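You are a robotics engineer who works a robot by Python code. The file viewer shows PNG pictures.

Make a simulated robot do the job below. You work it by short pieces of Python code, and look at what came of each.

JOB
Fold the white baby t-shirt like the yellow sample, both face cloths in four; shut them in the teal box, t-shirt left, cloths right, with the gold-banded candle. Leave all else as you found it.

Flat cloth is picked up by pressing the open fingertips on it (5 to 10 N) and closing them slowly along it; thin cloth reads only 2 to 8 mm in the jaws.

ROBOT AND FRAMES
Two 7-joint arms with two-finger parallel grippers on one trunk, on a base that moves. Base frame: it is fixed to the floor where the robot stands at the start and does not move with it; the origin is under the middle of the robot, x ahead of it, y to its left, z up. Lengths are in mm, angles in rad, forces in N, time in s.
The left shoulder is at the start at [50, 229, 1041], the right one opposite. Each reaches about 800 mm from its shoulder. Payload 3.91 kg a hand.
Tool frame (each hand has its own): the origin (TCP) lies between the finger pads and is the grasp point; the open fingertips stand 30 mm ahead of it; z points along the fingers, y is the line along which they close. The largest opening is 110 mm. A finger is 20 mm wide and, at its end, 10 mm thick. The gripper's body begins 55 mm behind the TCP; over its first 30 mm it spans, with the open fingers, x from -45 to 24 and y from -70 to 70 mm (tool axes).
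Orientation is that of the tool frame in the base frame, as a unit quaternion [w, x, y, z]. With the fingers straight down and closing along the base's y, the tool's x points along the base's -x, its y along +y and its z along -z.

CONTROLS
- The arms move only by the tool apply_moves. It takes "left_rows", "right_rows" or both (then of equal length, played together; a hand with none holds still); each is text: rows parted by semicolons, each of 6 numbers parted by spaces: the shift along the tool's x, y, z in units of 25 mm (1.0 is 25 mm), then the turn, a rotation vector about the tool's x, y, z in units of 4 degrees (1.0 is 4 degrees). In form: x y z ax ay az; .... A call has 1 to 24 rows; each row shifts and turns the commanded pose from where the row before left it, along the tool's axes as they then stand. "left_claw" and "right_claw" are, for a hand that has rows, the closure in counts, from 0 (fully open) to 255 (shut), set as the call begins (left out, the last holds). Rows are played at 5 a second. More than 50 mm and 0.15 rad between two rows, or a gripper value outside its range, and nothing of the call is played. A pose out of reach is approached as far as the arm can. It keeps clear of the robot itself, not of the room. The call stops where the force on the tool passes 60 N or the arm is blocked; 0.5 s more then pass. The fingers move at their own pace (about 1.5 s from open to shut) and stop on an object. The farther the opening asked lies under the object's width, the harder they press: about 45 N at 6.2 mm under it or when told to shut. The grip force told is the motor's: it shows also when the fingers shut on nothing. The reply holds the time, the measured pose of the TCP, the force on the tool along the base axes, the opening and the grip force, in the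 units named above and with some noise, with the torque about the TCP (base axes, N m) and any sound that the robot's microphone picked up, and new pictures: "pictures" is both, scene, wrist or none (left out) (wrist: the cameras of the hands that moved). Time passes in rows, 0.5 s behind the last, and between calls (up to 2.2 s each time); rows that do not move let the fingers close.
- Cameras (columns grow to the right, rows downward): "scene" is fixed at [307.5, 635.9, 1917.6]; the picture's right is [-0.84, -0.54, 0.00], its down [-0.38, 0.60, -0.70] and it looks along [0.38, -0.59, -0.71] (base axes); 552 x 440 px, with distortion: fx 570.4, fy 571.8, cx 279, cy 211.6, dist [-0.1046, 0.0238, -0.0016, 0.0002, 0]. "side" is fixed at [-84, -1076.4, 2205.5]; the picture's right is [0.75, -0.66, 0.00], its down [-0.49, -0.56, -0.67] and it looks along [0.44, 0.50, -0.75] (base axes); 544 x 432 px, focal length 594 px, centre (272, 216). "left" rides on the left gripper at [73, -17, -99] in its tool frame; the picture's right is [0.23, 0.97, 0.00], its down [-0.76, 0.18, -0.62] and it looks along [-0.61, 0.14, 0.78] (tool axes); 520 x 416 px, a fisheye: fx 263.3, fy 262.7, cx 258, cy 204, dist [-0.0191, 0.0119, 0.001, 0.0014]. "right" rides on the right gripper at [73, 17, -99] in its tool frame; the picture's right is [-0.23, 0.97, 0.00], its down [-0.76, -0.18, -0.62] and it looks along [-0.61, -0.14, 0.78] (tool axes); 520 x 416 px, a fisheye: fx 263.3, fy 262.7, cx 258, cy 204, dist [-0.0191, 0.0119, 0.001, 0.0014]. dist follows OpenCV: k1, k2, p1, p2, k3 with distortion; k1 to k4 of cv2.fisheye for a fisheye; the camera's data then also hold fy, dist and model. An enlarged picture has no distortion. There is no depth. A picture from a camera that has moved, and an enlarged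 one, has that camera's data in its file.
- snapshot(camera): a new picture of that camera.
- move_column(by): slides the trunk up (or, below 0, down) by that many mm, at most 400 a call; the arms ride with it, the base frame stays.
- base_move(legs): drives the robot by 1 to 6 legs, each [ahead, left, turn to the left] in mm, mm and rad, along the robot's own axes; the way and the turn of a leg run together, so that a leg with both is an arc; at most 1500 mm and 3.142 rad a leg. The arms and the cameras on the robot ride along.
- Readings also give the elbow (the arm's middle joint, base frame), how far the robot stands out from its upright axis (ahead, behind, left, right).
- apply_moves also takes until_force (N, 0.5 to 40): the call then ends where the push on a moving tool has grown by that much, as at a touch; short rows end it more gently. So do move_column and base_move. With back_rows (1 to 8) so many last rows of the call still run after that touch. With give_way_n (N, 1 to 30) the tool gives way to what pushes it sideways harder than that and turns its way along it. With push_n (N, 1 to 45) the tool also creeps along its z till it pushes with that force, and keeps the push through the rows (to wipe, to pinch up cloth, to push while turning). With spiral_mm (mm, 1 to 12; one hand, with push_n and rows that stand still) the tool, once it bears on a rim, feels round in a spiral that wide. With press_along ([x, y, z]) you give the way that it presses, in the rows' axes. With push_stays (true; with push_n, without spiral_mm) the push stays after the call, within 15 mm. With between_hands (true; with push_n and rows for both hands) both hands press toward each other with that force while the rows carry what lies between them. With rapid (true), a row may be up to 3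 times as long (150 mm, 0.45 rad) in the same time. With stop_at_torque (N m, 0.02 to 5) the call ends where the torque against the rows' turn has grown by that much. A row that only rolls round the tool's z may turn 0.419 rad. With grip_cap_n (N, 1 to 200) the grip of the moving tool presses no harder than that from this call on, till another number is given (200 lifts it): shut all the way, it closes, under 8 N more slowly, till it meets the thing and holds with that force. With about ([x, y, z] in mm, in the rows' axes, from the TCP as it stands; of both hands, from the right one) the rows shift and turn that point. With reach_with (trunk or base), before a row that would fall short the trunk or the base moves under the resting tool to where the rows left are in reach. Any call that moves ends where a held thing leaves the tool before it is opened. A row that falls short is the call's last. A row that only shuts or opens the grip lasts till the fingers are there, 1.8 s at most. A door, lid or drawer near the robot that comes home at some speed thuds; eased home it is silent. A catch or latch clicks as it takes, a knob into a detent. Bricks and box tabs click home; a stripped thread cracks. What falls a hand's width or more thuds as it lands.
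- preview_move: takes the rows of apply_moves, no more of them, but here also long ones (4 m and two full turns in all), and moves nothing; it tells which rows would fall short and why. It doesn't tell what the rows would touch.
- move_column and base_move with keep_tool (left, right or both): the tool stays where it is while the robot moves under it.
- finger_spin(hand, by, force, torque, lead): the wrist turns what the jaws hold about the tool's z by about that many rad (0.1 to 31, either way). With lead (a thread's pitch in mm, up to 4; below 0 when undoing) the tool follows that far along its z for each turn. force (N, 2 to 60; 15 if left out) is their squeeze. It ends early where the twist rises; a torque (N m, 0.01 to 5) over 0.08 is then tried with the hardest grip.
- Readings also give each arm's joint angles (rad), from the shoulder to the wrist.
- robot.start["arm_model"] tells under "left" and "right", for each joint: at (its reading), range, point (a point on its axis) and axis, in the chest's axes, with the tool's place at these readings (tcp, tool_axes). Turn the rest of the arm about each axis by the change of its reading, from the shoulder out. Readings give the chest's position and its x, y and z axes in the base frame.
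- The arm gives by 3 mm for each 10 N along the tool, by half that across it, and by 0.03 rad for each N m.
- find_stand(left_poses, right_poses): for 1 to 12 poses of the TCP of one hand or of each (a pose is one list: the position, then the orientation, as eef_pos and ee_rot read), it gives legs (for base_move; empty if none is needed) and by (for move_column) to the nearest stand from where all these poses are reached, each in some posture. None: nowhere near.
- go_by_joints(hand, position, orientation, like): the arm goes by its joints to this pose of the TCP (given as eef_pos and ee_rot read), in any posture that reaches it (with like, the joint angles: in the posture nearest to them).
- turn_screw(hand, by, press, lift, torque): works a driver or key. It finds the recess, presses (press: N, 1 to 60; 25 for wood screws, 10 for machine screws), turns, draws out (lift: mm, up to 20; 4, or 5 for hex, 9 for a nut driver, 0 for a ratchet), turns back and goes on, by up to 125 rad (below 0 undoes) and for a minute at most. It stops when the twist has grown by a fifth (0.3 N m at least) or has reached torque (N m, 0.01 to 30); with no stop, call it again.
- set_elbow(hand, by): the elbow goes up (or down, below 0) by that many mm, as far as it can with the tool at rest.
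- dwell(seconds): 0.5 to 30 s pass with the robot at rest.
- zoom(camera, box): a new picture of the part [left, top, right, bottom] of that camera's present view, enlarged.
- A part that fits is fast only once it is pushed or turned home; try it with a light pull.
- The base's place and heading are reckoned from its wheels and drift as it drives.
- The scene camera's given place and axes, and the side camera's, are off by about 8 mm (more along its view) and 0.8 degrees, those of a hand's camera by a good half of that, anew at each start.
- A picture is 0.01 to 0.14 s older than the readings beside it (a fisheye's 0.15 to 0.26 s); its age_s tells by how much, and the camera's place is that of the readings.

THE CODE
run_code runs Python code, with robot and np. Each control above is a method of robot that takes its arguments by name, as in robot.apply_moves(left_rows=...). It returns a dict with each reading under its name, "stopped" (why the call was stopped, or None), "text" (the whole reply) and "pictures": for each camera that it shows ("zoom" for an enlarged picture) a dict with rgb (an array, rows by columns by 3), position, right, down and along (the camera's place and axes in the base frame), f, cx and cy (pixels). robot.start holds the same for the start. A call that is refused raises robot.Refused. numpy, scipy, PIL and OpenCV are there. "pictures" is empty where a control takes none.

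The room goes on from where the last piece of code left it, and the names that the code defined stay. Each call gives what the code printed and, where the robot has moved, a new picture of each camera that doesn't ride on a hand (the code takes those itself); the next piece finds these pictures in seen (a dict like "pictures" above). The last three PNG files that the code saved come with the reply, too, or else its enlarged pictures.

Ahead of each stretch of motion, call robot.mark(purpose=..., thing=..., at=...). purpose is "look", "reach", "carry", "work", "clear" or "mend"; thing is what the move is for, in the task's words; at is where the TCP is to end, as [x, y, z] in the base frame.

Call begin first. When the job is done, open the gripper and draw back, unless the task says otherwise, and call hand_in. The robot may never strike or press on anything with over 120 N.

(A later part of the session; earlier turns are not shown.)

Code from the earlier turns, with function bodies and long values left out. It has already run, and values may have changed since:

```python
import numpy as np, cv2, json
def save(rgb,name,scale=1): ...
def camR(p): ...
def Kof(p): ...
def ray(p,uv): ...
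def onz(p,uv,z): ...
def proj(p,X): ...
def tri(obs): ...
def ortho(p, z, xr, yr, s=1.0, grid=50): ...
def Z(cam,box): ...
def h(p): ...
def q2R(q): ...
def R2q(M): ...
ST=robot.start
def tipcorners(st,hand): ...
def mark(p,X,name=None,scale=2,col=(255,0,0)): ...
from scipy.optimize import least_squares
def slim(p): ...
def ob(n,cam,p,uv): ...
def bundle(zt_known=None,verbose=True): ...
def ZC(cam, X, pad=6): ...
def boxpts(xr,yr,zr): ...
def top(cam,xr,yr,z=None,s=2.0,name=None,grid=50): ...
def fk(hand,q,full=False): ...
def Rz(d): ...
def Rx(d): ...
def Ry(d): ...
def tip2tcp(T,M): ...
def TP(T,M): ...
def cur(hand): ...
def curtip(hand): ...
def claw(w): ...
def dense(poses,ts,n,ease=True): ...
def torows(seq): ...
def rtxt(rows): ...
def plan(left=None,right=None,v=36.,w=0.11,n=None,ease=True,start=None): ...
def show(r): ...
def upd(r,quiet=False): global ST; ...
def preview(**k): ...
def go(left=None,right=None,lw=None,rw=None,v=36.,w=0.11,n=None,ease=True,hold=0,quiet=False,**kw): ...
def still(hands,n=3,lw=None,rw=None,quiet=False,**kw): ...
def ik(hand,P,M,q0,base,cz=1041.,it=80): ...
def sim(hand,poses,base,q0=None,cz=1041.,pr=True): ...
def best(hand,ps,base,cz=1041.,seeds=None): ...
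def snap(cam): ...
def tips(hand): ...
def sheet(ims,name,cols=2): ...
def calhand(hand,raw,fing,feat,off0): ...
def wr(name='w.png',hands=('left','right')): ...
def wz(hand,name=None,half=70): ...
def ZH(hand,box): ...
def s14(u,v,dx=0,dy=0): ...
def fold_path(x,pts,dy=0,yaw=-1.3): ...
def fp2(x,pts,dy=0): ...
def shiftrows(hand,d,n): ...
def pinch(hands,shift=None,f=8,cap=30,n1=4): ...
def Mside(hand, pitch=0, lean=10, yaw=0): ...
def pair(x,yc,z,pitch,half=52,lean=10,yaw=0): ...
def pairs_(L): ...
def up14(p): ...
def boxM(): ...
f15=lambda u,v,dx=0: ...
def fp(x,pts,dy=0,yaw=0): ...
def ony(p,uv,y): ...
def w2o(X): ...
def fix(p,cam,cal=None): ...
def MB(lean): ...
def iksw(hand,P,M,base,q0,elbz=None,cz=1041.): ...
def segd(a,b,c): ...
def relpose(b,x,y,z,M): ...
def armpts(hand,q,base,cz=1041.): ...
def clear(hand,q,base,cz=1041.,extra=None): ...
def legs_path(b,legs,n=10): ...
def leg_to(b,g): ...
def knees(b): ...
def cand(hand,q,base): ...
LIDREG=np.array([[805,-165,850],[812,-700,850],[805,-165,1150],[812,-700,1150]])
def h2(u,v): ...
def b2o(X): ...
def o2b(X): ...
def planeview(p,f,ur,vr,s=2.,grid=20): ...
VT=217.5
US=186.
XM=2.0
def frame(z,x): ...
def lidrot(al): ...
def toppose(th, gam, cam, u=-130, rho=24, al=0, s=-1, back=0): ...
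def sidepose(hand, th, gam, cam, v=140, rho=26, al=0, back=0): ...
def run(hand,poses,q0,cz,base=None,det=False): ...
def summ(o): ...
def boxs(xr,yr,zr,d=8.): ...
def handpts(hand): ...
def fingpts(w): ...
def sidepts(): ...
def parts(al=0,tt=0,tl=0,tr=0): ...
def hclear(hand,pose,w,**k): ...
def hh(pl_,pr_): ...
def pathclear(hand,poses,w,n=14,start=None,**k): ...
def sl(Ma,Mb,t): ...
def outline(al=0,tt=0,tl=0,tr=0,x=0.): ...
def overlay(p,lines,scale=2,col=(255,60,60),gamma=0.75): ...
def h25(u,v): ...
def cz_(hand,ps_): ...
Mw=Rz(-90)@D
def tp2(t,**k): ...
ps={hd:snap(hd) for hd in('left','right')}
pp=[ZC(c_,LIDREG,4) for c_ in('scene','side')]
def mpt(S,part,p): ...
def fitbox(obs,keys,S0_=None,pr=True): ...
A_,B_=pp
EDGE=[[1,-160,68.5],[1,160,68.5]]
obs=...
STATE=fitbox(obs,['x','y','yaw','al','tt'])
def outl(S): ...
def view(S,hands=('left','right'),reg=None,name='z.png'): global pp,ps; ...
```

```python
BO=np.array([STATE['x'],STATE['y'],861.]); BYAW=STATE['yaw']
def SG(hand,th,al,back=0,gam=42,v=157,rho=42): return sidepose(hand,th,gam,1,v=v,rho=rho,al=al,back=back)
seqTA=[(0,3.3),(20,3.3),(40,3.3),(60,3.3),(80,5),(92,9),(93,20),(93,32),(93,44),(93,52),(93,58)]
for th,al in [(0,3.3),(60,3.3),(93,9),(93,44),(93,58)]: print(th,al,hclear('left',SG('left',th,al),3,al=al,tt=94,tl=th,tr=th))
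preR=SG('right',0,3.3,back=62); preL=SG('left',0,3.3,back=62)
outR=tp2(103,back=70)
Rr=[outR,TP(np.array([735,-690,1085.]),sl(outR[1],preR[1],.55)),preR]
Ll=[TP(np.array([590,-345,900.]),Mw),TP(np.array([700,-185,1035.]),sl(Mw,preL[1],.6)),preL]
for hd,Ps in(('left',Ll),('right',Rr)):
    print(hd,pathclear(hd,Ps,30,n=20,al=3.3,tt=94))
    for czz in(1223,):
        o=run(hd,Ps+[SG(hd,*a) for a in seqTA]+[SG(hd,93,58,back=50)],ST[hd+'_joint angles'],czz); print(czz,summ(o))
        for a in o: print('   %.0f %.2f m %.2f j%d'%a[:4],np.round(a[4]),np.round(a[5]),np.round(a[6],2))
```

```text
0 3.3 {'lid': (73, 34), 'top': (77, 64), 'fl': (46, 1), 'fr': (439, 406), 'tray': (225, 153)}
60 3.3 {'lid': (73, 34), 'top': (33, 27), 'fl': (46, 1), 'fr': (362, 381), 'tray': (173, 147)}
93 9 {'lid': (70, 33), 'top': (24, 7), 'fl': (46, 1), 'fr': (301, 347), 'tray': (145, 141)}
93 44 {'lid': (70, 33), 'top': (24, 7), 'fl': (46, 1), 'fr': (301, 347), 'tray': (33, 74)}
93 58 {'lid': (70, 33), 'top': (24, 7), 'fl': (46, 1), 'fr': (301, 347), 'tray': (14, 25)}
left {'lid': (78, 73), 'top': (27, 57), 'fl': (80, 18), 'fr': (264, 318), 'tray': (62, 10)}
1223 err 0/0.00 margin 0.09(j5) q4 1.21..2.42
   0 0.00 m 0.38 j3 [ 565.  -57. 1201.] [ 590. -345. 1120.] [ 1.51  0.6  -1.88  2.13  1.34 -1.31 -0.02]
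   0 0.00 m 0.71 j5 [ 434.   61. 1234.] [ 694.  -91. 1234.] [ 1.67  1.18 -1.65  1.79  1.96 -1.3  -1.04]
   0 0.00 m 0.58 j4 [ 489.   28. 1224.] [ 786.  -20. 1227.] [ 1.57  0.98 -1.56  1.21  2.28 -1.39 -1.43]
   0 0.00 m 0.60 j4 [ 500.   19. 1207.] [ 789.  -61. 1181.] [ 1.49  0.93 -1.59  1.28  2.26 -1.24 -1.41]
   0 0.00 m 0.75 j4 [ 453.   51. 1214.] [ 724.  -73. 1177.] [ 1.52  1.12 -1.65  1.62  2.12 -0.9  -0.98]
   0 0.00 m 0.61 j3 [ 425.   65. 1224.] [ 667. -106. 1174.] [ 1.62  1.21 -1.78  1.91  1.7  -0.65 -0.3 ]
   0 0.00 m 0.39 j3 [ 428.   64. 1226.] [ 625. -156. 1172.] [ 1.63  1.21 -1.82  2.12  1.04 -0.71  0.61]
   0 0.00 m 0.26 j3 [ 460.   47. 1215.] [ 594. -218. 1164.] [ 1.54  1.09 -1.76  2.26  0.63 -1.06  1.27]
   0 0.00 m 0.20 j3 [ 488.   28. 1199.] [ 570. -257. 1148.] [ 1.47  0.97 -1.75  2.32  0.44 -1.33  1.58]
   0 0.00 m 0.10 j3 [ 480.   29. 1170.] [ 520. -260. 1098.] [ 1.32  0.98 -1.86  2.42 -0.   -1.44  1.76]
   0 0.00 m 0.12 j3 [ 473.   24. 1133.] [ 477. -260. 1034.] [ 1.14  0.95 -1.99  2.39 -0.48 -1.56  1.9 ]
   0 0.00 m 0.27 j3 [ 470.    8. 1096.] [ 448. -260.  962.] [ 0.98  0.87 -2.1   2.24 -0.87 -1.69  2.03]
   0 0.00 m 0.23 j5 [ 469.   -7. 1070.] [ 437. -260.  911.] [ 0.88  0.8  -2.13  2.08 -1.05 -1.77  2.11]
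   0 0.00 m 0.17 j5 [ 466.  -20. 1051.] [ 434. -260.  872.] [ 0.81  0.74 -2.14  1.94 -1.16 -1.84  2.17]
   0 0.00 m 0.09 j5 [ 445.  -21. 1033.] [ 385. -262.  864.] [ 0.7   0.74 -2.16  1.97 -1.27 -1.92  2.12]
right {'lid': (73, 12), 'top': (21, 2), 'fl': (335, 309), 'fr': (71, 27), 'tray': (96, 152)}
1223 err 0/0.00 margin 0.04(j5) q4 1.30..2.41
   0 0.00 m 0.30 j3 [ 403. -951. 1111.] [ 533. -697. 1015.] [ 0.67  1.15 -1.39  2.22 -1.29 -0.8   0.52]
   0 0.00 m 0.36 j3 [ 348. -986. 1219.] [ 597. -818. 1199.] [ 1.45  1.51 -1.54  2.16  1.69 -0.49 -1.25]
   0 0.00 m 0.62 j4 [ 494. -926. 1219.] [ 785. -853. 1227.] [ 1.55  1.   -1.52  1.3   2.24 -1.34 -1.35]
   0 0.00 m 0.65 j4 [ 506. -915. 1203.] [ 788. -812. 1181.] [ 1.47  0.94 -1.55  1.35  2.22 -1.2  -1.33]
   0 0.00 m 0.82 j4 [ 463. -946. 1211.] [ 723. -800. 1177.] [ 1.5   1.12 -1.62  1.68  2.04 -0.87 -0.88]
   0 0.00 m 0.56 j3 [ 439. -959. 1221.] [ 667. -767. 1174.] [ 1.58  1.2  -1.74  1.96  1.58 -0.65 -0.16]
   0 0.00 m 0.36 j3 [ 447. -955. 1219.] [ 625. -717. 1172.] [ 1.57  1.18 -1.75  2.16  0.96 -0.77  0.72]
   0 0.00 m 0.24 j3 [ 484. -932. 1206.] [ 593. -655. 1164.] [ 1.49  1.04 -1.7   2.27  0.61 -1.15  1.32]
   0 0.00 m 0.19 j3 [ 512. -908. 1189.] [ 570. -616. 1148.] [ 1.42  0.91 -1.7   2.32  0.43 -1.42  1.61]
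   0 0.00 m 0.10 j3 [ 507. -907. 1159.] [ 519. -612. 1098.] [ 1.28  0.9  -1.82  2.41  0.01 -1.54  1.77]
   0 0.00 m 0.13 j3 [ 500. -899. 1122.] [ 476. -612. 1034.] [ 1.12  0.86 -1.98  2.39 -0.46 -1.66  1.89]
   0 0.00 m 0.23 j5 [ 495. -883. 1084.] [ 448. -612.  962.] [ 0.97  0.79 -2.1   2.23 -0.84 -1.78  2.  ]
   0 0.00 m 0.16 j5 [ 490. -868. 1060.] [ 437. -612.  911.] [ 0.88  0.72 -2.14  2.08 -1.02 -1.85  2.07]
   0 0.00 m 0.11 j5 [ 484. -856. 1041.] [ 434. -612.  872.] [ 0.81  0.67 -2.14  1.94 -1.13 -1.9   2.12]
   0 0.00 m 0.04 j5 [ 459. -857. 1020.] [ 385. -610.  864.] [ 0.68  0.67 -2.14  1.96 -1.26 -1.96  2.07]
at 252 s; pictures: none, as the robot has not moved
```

```python
t=preview(left=Ll+[SG('left',*a) for a in seqTA],right=Rr+[SG('right',*a) for a in seqTA])
t2=preview(left=Ll,right=Rr,v=34.,w=0.13)
if 'every row' in t2:
    robot.mark(purpose='clear',thing='front wall of the teal box',at=[586,-355,869])
    r=robot.apply_moves(left_rows='0 0 0 0 0 0',left_claw=claw(28)); upd(r,True)
    robot.mark(purpose='reach',thing='side flaps of the teal box lid',at=np.round(SG('left',0,3.3)[0]).tolist())
    r=go(left=Ll,right=Rr,v=34.,w=0.13)
    view(STATE)
```

```text
42 rows: every row is in reach
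18 rows: every row is in reach
t 257.1 stop=None
 l tip [ 794.4 -167.  1064. ] z[ 0.04 -0.67 -0.74] y[ 1.   -0.    0.06] F [-0.5, -0.9, 0.0] w 28.0 g 0 elb [ 489.   28. 1222.] q [ 1.56  0.97 -1.53  1.21  2.26 -1.4  -1.43]
 r tip [ 794.3 -706.3 1063.6] z[ 0.04  0.67 -0.74] y[-1.   -0.   -0.06] F [-0.3, -0.4, 0.8] w 46.4 g 0 elb [ 490. -928. 1193.] q [ 1.37  1.01 -1.25  1.34  2.11 -1.41 -1.29]
 base [255.8, -450.8, 0.011] chest [254.1, -449.5, 1223.3]
 left joints allow a turn about the tool's z of: [1.571, -4.712] | right joints allow a turn about the tool's z of: [4.712, -1.745]
at 257 s; pictures: scene, side, w.png, a.png, b.png
```

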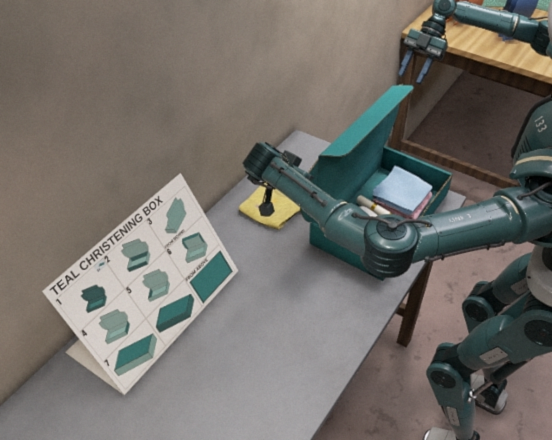

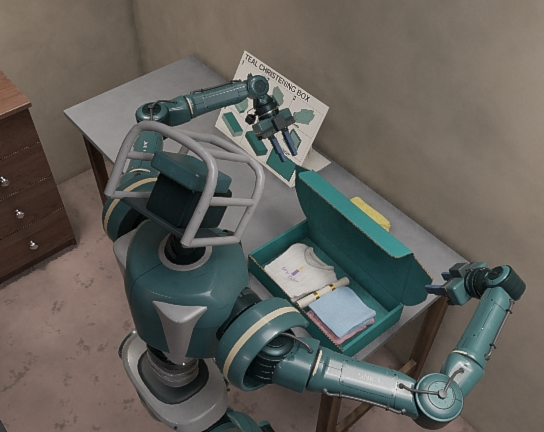

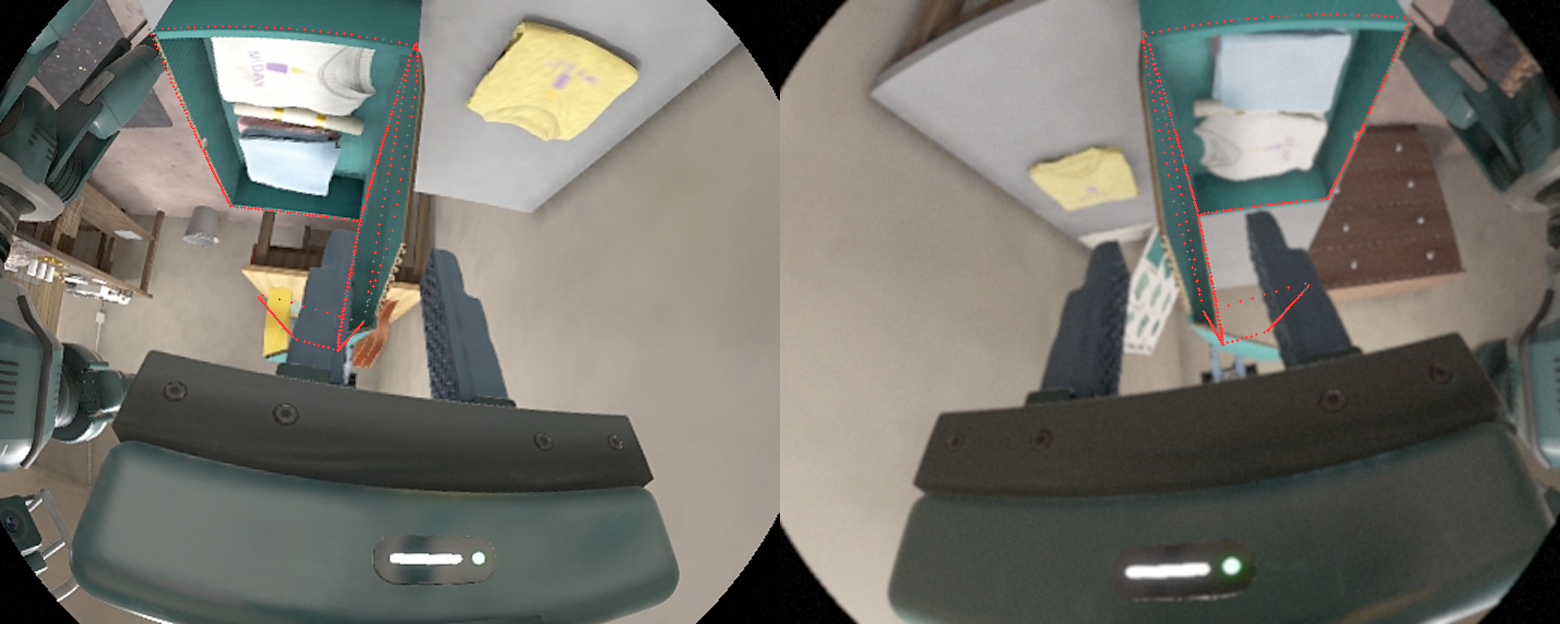

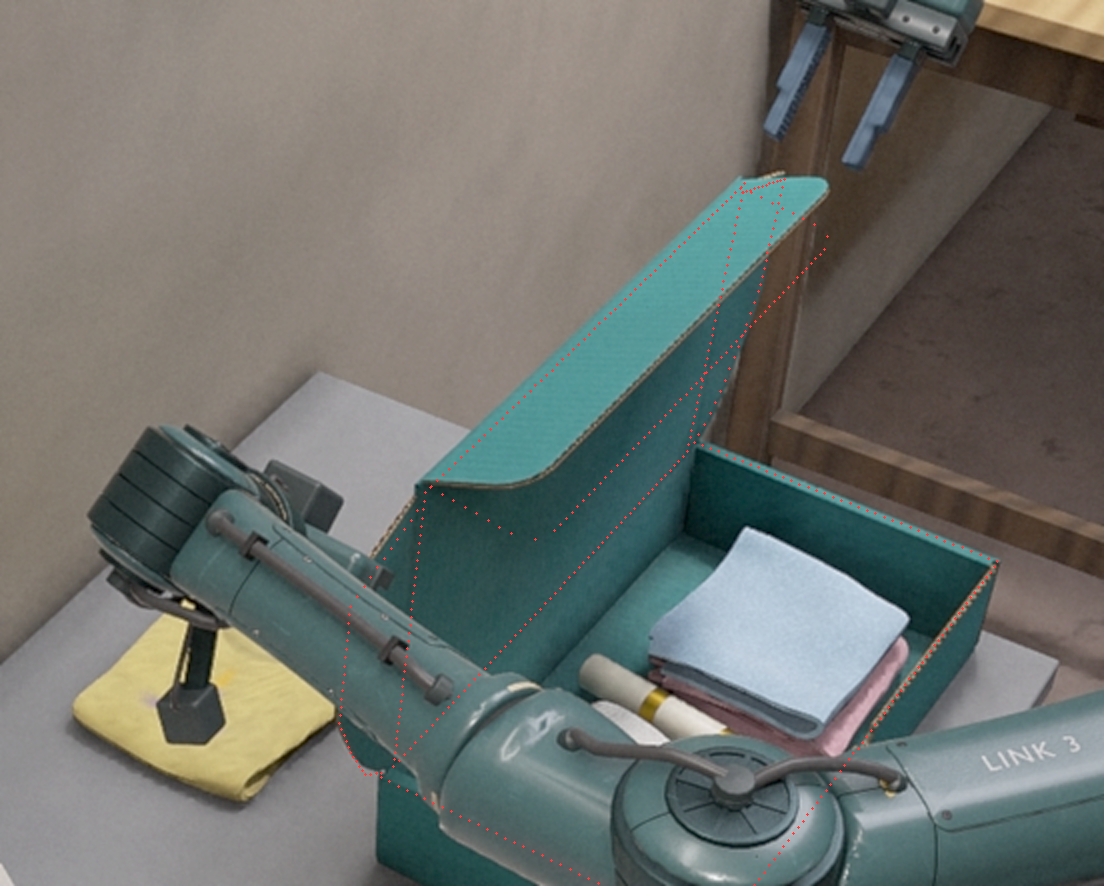

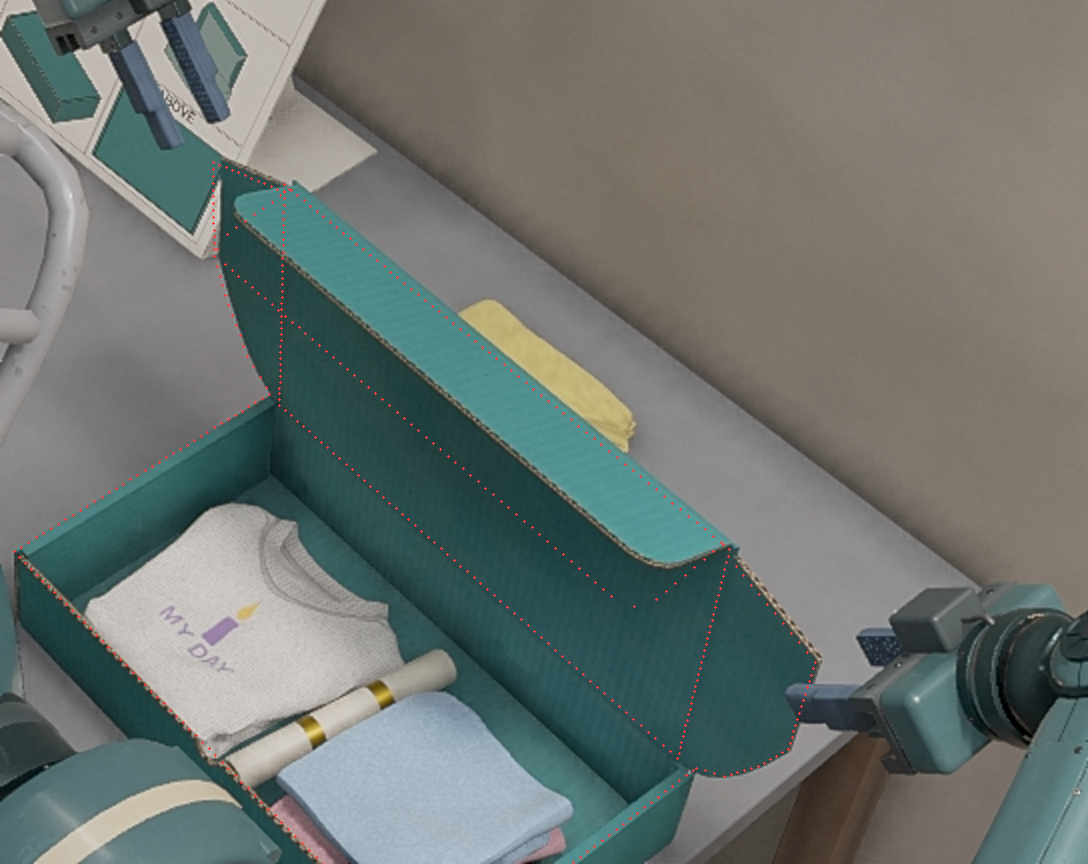

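```python
A_,B_=pp
obs=[(B_,h2(221,160),'fl',[0,69,185]),(A_,h2(782,172),'fr',[0,69,185]),(B_,h2(820,659),'fr',[0,69,185]),
 (A_,h2(417,485),'lid',[2,186,VT+1]),(B_,h2(294,182),'lid',[2,186,VT+1]),(A_,h2(738,178),'lid',[2,-186,VT+1]),(B_,h2(737,549),'lid',[2,-186,VT+1]),
 (A_,h2(996,565),'tray',[-220,-197,0]),(B_,h2(17,553),'tray',[-220,197,0]),(A_,h2(378,862),'tray',[3,198,-78]),(A_,h2(694,447),'tray',[0,-190,0]),(B_,h2(275,399),'tray',[0,190,0]),(B_,h2(694,771),'tray',[3,-198,0]),
 (A_,h2(600,420),'top',[[0,-160,68.5],[0,160,68.5]]),(A_,h2(760,262),'top',[[0,-160,68.5],[0,160,68.5]]),(B_,h2(300,267),'top',[[0,-160,68.5],[0,160,68.5]]),(B_,h2(600,528),'top',[[0,-160,68.5],[0,160,68.5]])]
STATE=fitbox(obs,['x','y','yaw','al','tt'])
sheet([overlay(ps[hd],outl(STATE),3)[:900,450:1150] for hd in('left','right')],'a.png')
sheet([overlay(ps[hd],[],3)[:900,450:1150] for hd in('left','right')],'b.png')
```

```text
{'x': 805.5, 'y': -438.2, 'yaw': -0.4, 'al': 2.1, 'tt': 68.6, 'tl': 0.0, 'tr': 0.0} rms 0.9 max 2.2
at 257 s; pictures: a.png, b.png
```

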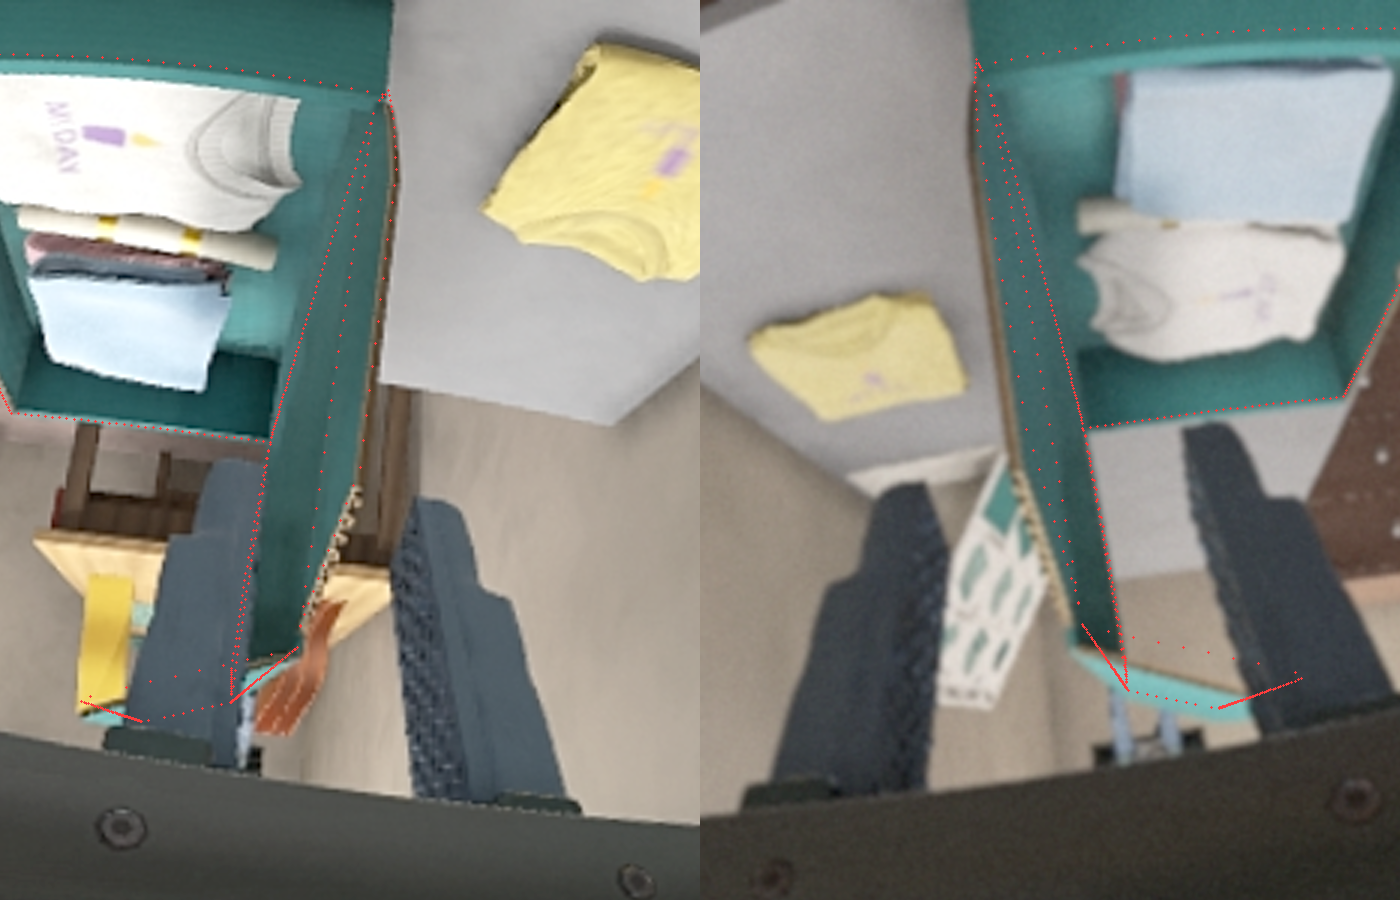

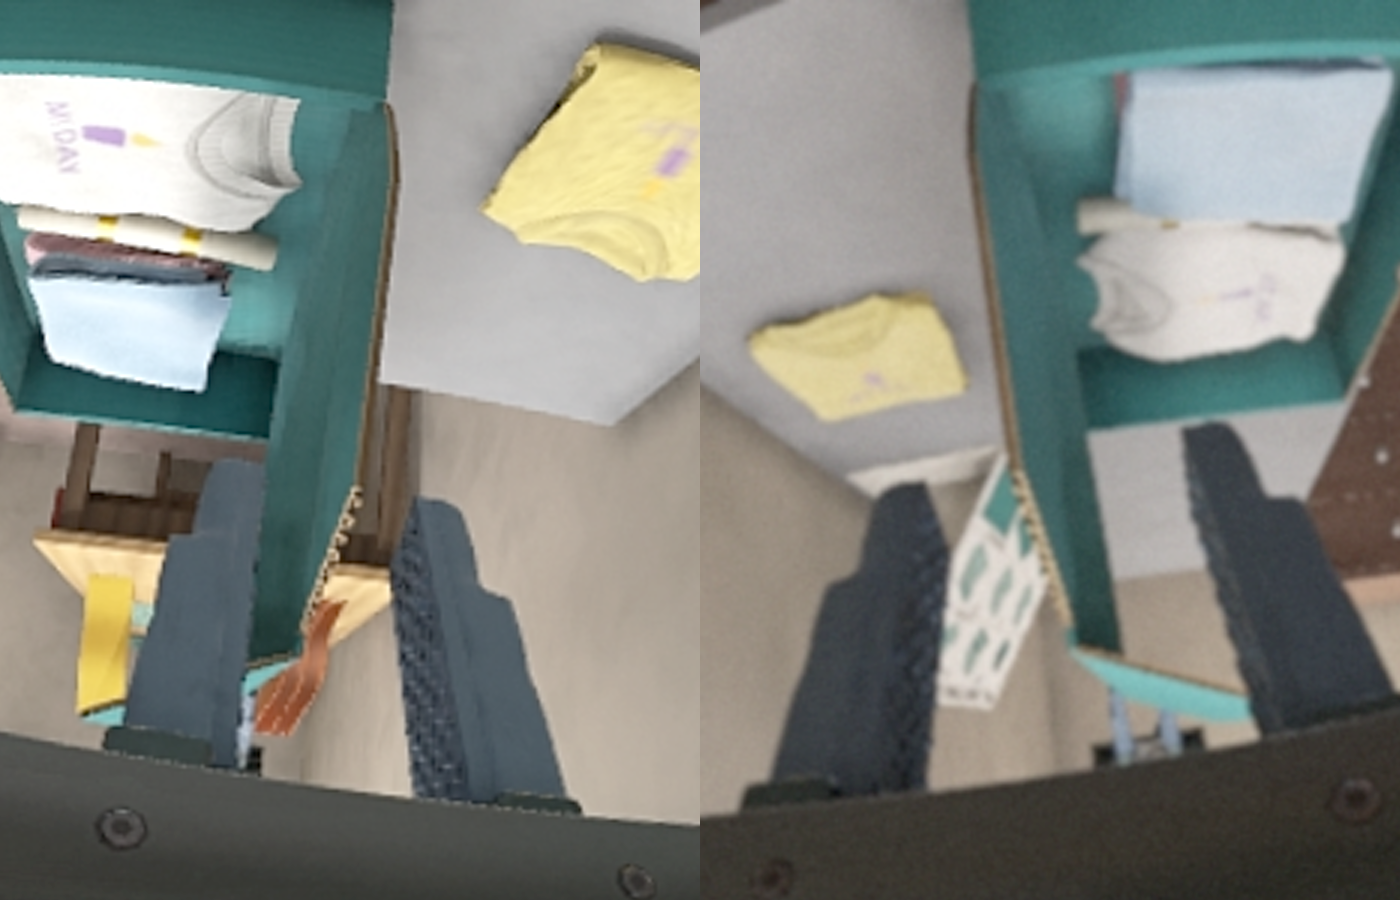

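```python
def h3(u,v,dx=0): return ((u-dx+450+.5)/3-.5,(v+.5)/3-.5)
def handoff(p,obs,S):
    def res(d):
        out=[]
        for uv,part,pt in obs:
            dd=ray(p,uv)[0]; o=np.array(p['position'],float)
            if np.ndim(pt)==2:
                A,B=mpt(S,part,pt[0])+d,mpt(S,part,pt[1])+d; n=np.cross(dd,B-A); out.append((A-o)@n/np.linalg.norm(n))
            else:
                X=mpt(S,part,pt)+d-o; out+=list(X-dd*(X@dd))
        return np.r_[out,0.15*d]
    s=least_squares(res,np.zeros(3)); print(np.round(s.x,1),np.abs(s.fun).max().round(1)); return s.x
RIML=[[-220,198,0],[0,198,0]]; RIMR=[[-220,-198,0],[0,-198,0]]
cl=handoff(ps['left'],[(h3(357,487),'fl',[0,69,185]),(h3(396,181),'fl',[0,69,95]),(h3(301,640),'fl',[0,0,211]),(h3(100,61),'tray',RIML),(h3(300,80),'tray',RIML)],STATE)
cr=handoff(ps['right'],[(h3(1015,470,700),'fr',[0,69,185]),(h3(970,150,700),'fr',[0,69,95]),(h3(1070,625,700),'fr',[0,0,211]),(h3(1100,57,700),'tray',RIMR),(h3(1300,44,700),'tray',RIMR)],STATE)
```

```text
[-0.   2.1  5. ] 1.3
[3.2 1.6 6.8] 1.2
at 257 s; pictures: none, as the robot has not moved
```

```python
BO=np.array([STATE['x'],STATE['y'],861.]); BYAW=STATE['yaw']; A0=2.1
CORR=dict(left=np.array([0,1.5,3.]),right=np.array([3.,1.5,3.5]))
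def SGc(hand,*a,**k):
    P,M=SG(hand,*a,**k); return (P+CORR[hand],M)
robot.mark(purpose='reach',thing='side flaps of the teal box lid',at=np.round(SGc('left',0,A0)[0]).tolist())
r=go(left=[SGc('left',0,A0,back=42),SGc('left',0,A0)],right=[SGc('right',0,A0,back=42),SGc('right',0,A0)],rw=28,v=22.)
TB={hd:(np.array(ST[hd+'_wrist_force']),np.array(ST[hd+'_ft_torque'])) for hd in('left','right')}
if not r['stopped']:
    r=robot.apply_moves(left_rows='0 0 0 0 0 0',right_rows='0 0 0 0 0 0',left_claw=255,right_claw=255,grip_cap_n=15); upd(r)
print(TB,ST['left_ft_torque'],ST['right_ft_torque'])
ps=wr()
```

```text
t 258.1 stop=None
 l tip [ 803.7 -208.4 1021.6] z[ 0.02 -0.67 -0.74] y[ 1.   -0.01  0.04] F [0.1, -0.7, -0.1] w 28.0 g 0 elb [ 508.   11. 1207.] q [ 1.49  0.89 -1.57  1.21  2.26 -1.29 -1.42]
 r tip [ 803.7 -664.5 1022. ] z[ 0.03  0.67 -0.74] y[-1.    0.   -0.04] F [-0.2, -0.6, 0.8] w 34.4 g 0 elb [ 507. -912. 1179.] q [ 1.33  0.93 -1.32  1.34  2.09 -1.29 -1.27]
 base [255.8, -450.7, 0.011] chest [254.3, -449.4, 1222.9]
 left joints allow a turn about the tool's z of: [1.571, -4.712] | right joints allow a turn about the tool's z of: [4.538, -1.745]
t 260.5 stop=None
 l tip [ 804.  -208.2 1021.3] z[ 0.02 -0.67 -0.74] y[ 1.   -0.01  0.04] F [-0.1, -0.7, -0.2] w 2.4 g 15 elb [ 508.   11. 1206.] q [ 1.49  0.89 -1.57  1.21  2.26 -1.29 -1.42]
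 r tip [ 803.5 -664.7 1021.8] z[ 0.04  0.67 -0.74] y[-1.    0.01 -0.04] F [0.3, -0.9, 1.0] w 2.4 g 14 elb [ 506. -913. 1179.] q [ 1.32  0.94 -1.31  1.35  2.09 -1.28 -1.26]
 base [255.8, -450.8, 0.011] chest [254.4, -449.3, 1222.8]
 left joints allow a turn about the tool's z of: [1.571, -4.712] | right joints allow a turn about the tool's z of: [4.538, -1.745]
{'left': (array([ 0.1, -0.7, -0.1]), array([ 0.04,  0.02, -0.02])), 'right': (array([-0.2, -0.6,  0.8]), array([ 0.01, -0.04, -0.01]))} [0.03, -0.01, 0.01] [0.01, -0.01, 0.0]
at 261 s; pictures: scene, side, w.png
```

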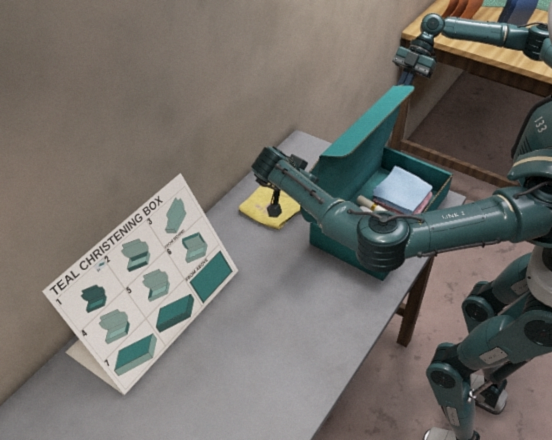

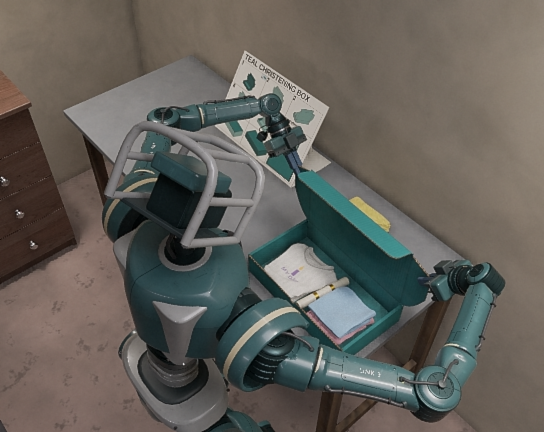

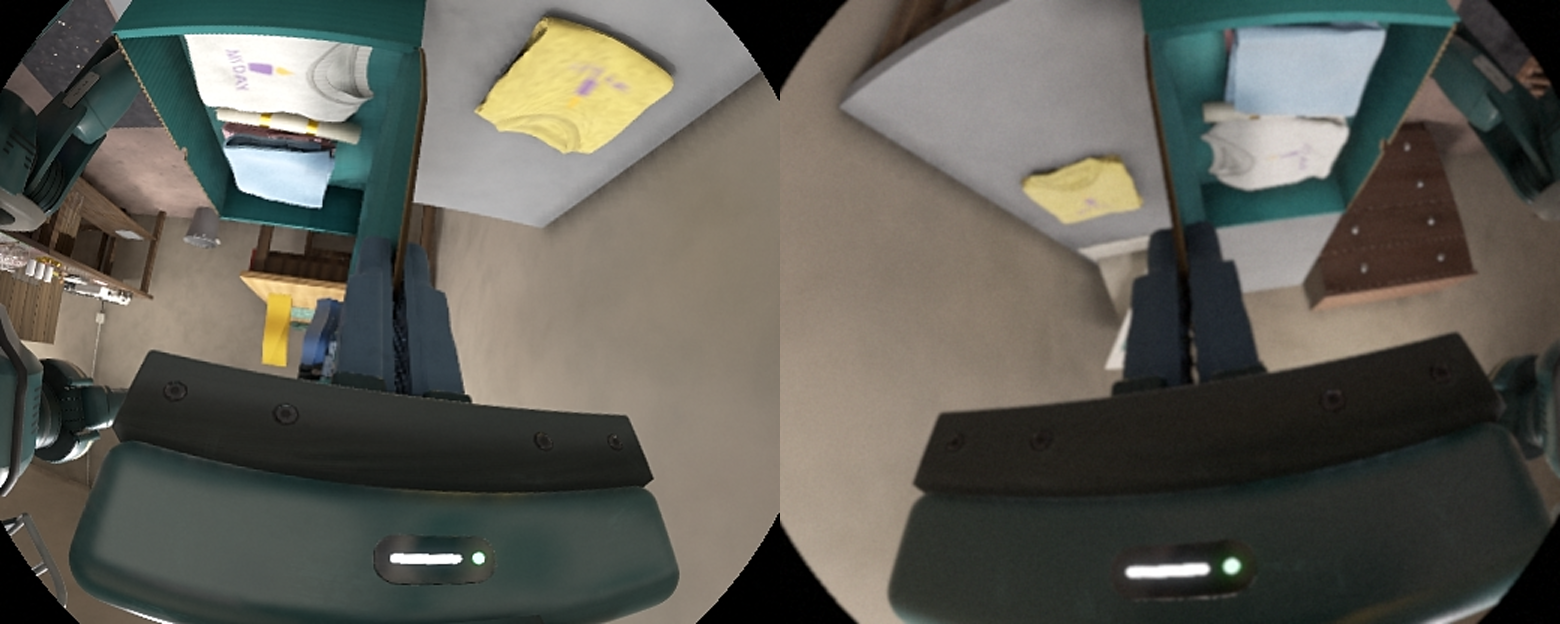

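```python
sq=[(t,A0) for t in(10,20,30,40,50,60,70)]+[(79,3.5),(87,6),(93,9),(95,13)]
Ll=[SGc('left',*a) for a in sq]; Rr=[SGc('right',*a) for a in sq]
if 'every row' in preview(left=Ll,right=Rr,v=20.,w=0.1):
    robot.mark(purpose='work',thing='side flaps and lid of the teal box',at=np.round(SGc('left',94,55)[0]).tolist())
    r=go(left=Ll,right=Rr,v=20.,w=0.1); print(ST['left_ft_torque'],ST['right_ft_torque'])
    S=dict(STATE,al=13,tl=95,tr=95)
    LIDREG=np.array([[580,-225,790],[580,-650,790],[815,-225,790],[815,-650,790],[780,-240,1100],[780,-630,1100]])
    view(S)
```

```text
18 rows: every row is in reach
t 264.7 stop=None
 l tip [ 732.9 -254.5 1007.8] z[ 0.82  0.05 -0.58] y[-0.08  1.   -0.02] F [0.0, -1.8, -0.4] w 2.8 g 16 elb [ 491.   23. 1190.] q [ 1.43  0.95 -1.78  2.35  0.31 -1.4   1.68]
 r tip [ 733.  -618.7 1008.8] z[ 0.82 -0.06 -0.58] y[0.08 1.   0.02] F [0.7, 0.9, -0.2] w 2.8 g 15 elb [ 504. -904. 1140.] q [ 1.16  0.89 -1.51  2.37  0.25 -1.56  1.59]
 base [255.8, -450.8, 0.011] chest [254.4, -449.3, 1222.9]
 left joints allow a turn about the tool's z of: [5.236, -2.793] | right joints allow a turn about the tool's z of: [2.618, -5.411]
[-0.02, 0.08, -0.19] [0.05, 0.01, 0.12]
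at 265 s; pictures: scene, side, w.png, a.png, b.png
```

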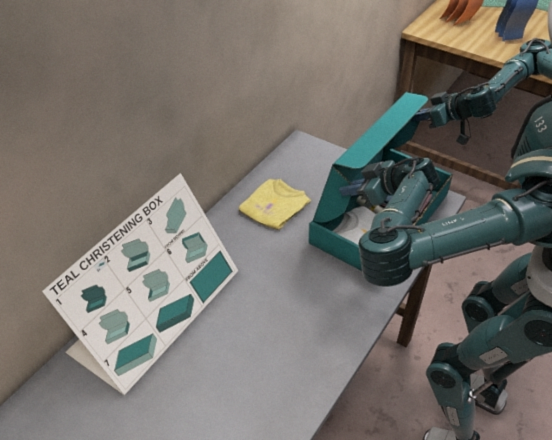

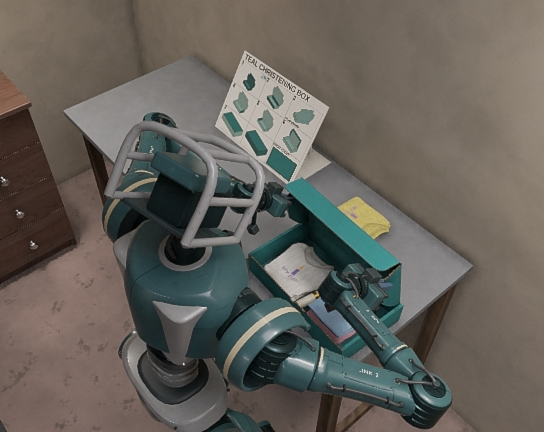

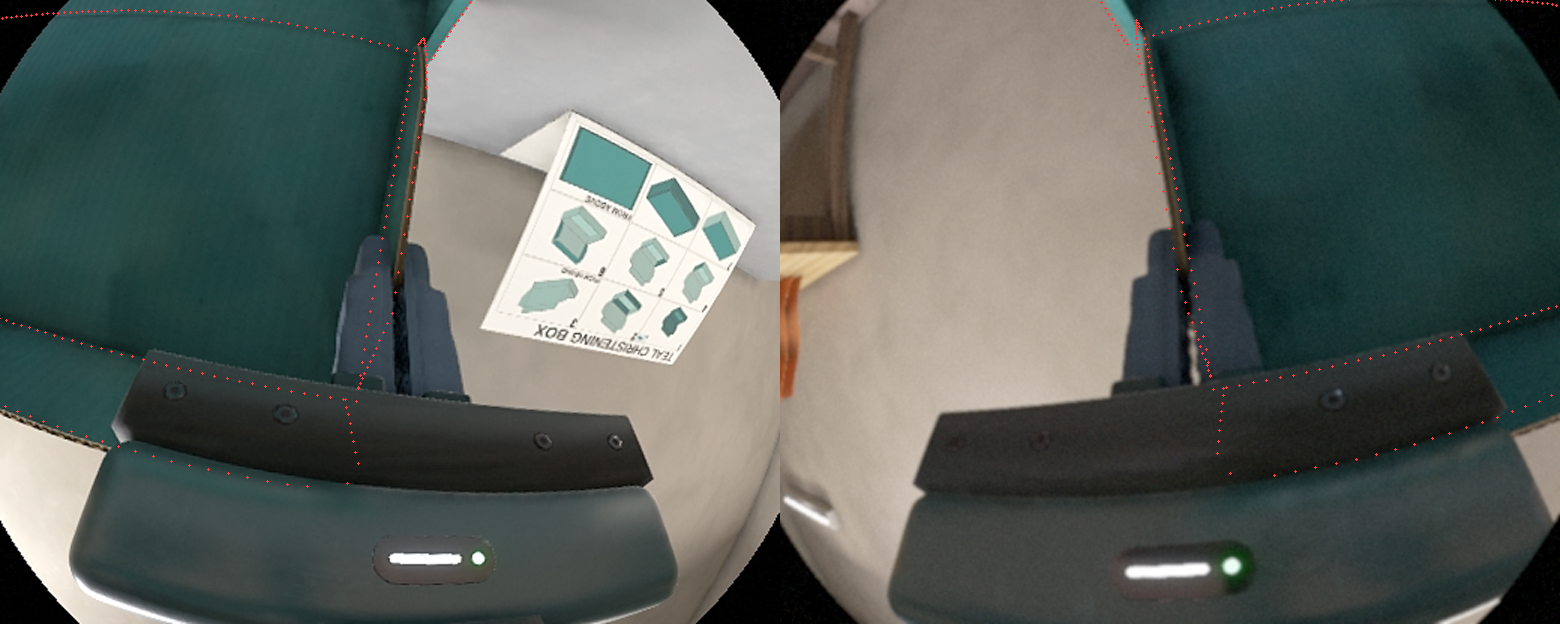

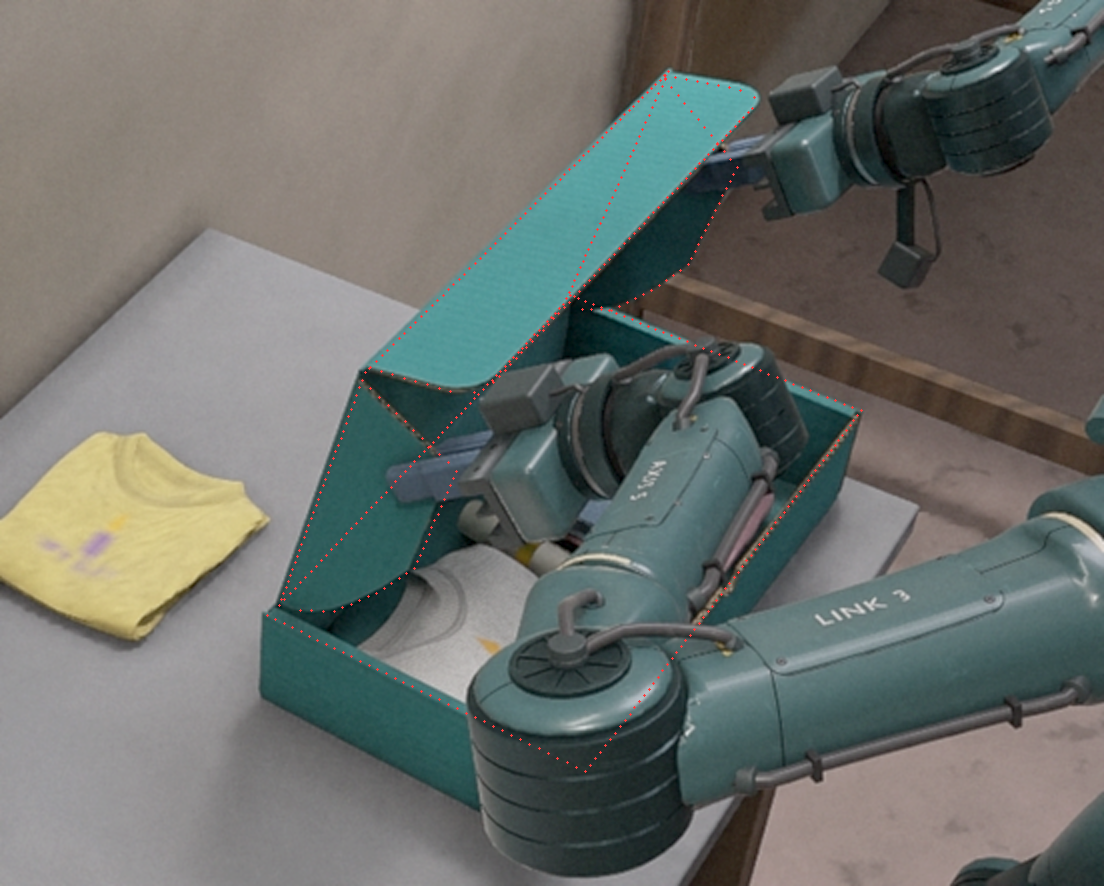

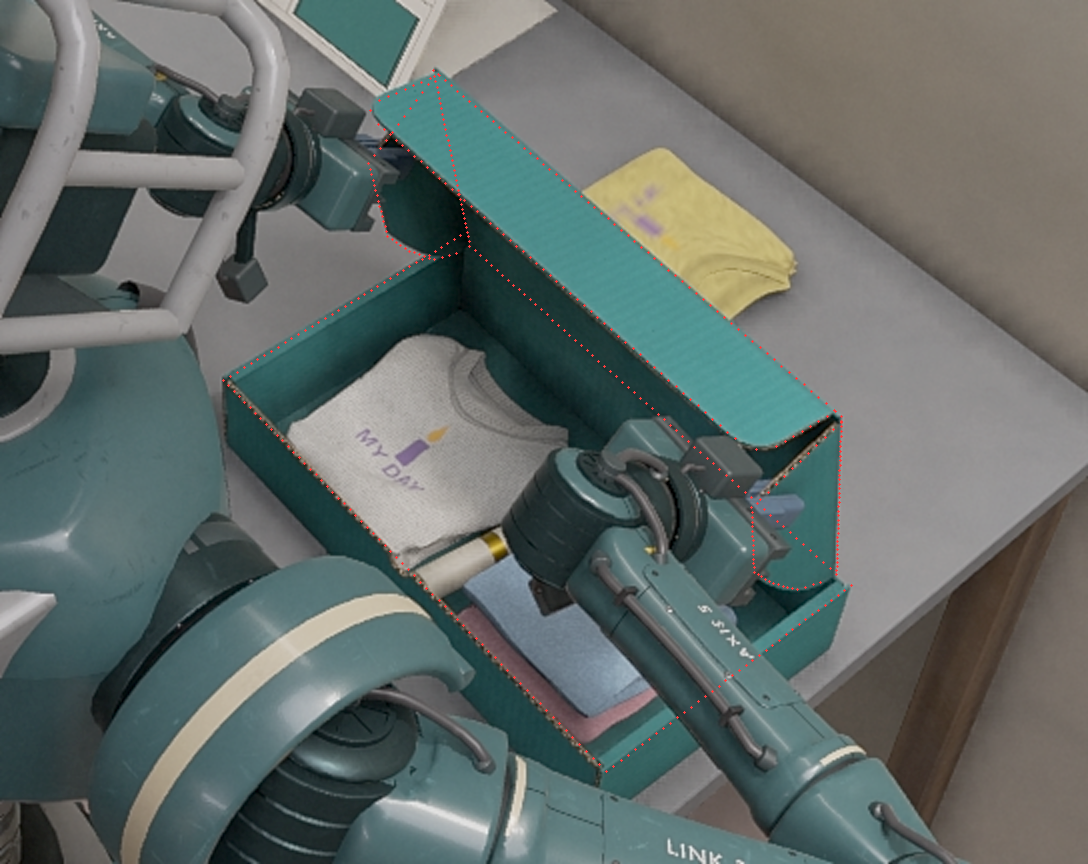

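```python
print([(a,hclear('right',SG('right',95,a),3,al=a,tt=69,tl=95,tr=95)['tray']) for a in range(25,61,5)])
sq=[(95,a) for a in(19,25,31,37,43,49,55)]
Ll=[SGc('left',*a) for a in sq]; Rr=[SGc('right',*a) for a in sq]
ok='every row' in preview(left=Ll,right=Rr,v=14.,w=0.07)
if ok and min(hclear('right',SG('right',95,a),3,al=a,tt=69,tl=95,tr=95)['tray'][0] for a in range(25,56,3))>=12:
    r=go(left=Ll,right=Rr,v=14.,w=0.07); print(ST['left_ft_torque'],ST['right_ft_torque'])
    S=dict(STATE,al=55,tl=95,tr=95)
    LIDREG=np.array([[540,-225,790],[540,-650,790],[815,-225,790],[815,-650,790],[650,-240,1020],[650,-630,1020],[815,-225,880],[815,-650,880]])
    view(S)
```

```text
[(25, (83, 115)), (30, (65, 106)), (35, (48, 95)), (40, (35, 84)), (45, (32, 72)), (50, (31, 56)), (55, (23, 37)), (60, (10, 18))]
11 rows: every row is in reach
t 267.3 stop=None
 l tip [ 655.2 -252.7  920.9] z[0.99 0.05 0.13] y[-0.04  1.   -0.07] F [-0.1, -0.3, 0.1] w 2.4 g 15 elb [ 445.   -7. 1048.] q [ 0.74  0.8  -1.98  2.02 -1.16 -1.74  2.11]
 r tip [ 656.6 -617.9  924.2] z[ 0.99 -0.07  0.13] y[0.06 1.   0.07] F [2.5, -0.4, 4.3] w 2.8 g 15 elb [ 444. -874. 1023.] q [ 0.61  0.75 -1.87  2.01 -1.21 -1.75  2.02]
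 base [255.8, -450.7, 0.011] chest [254.5, -449.2, 1222.1]
 left joints allow a turn about the tool's z of: [5.236, -0.873] | right joints allow a turn about the tool's z of: [1.047, -5.061]
[-0.01, -0.16, -0.03] [-0.09, -0.39, 0.02]
at 267 s; pictures: scene, side, w.png, a.png, b.png
```

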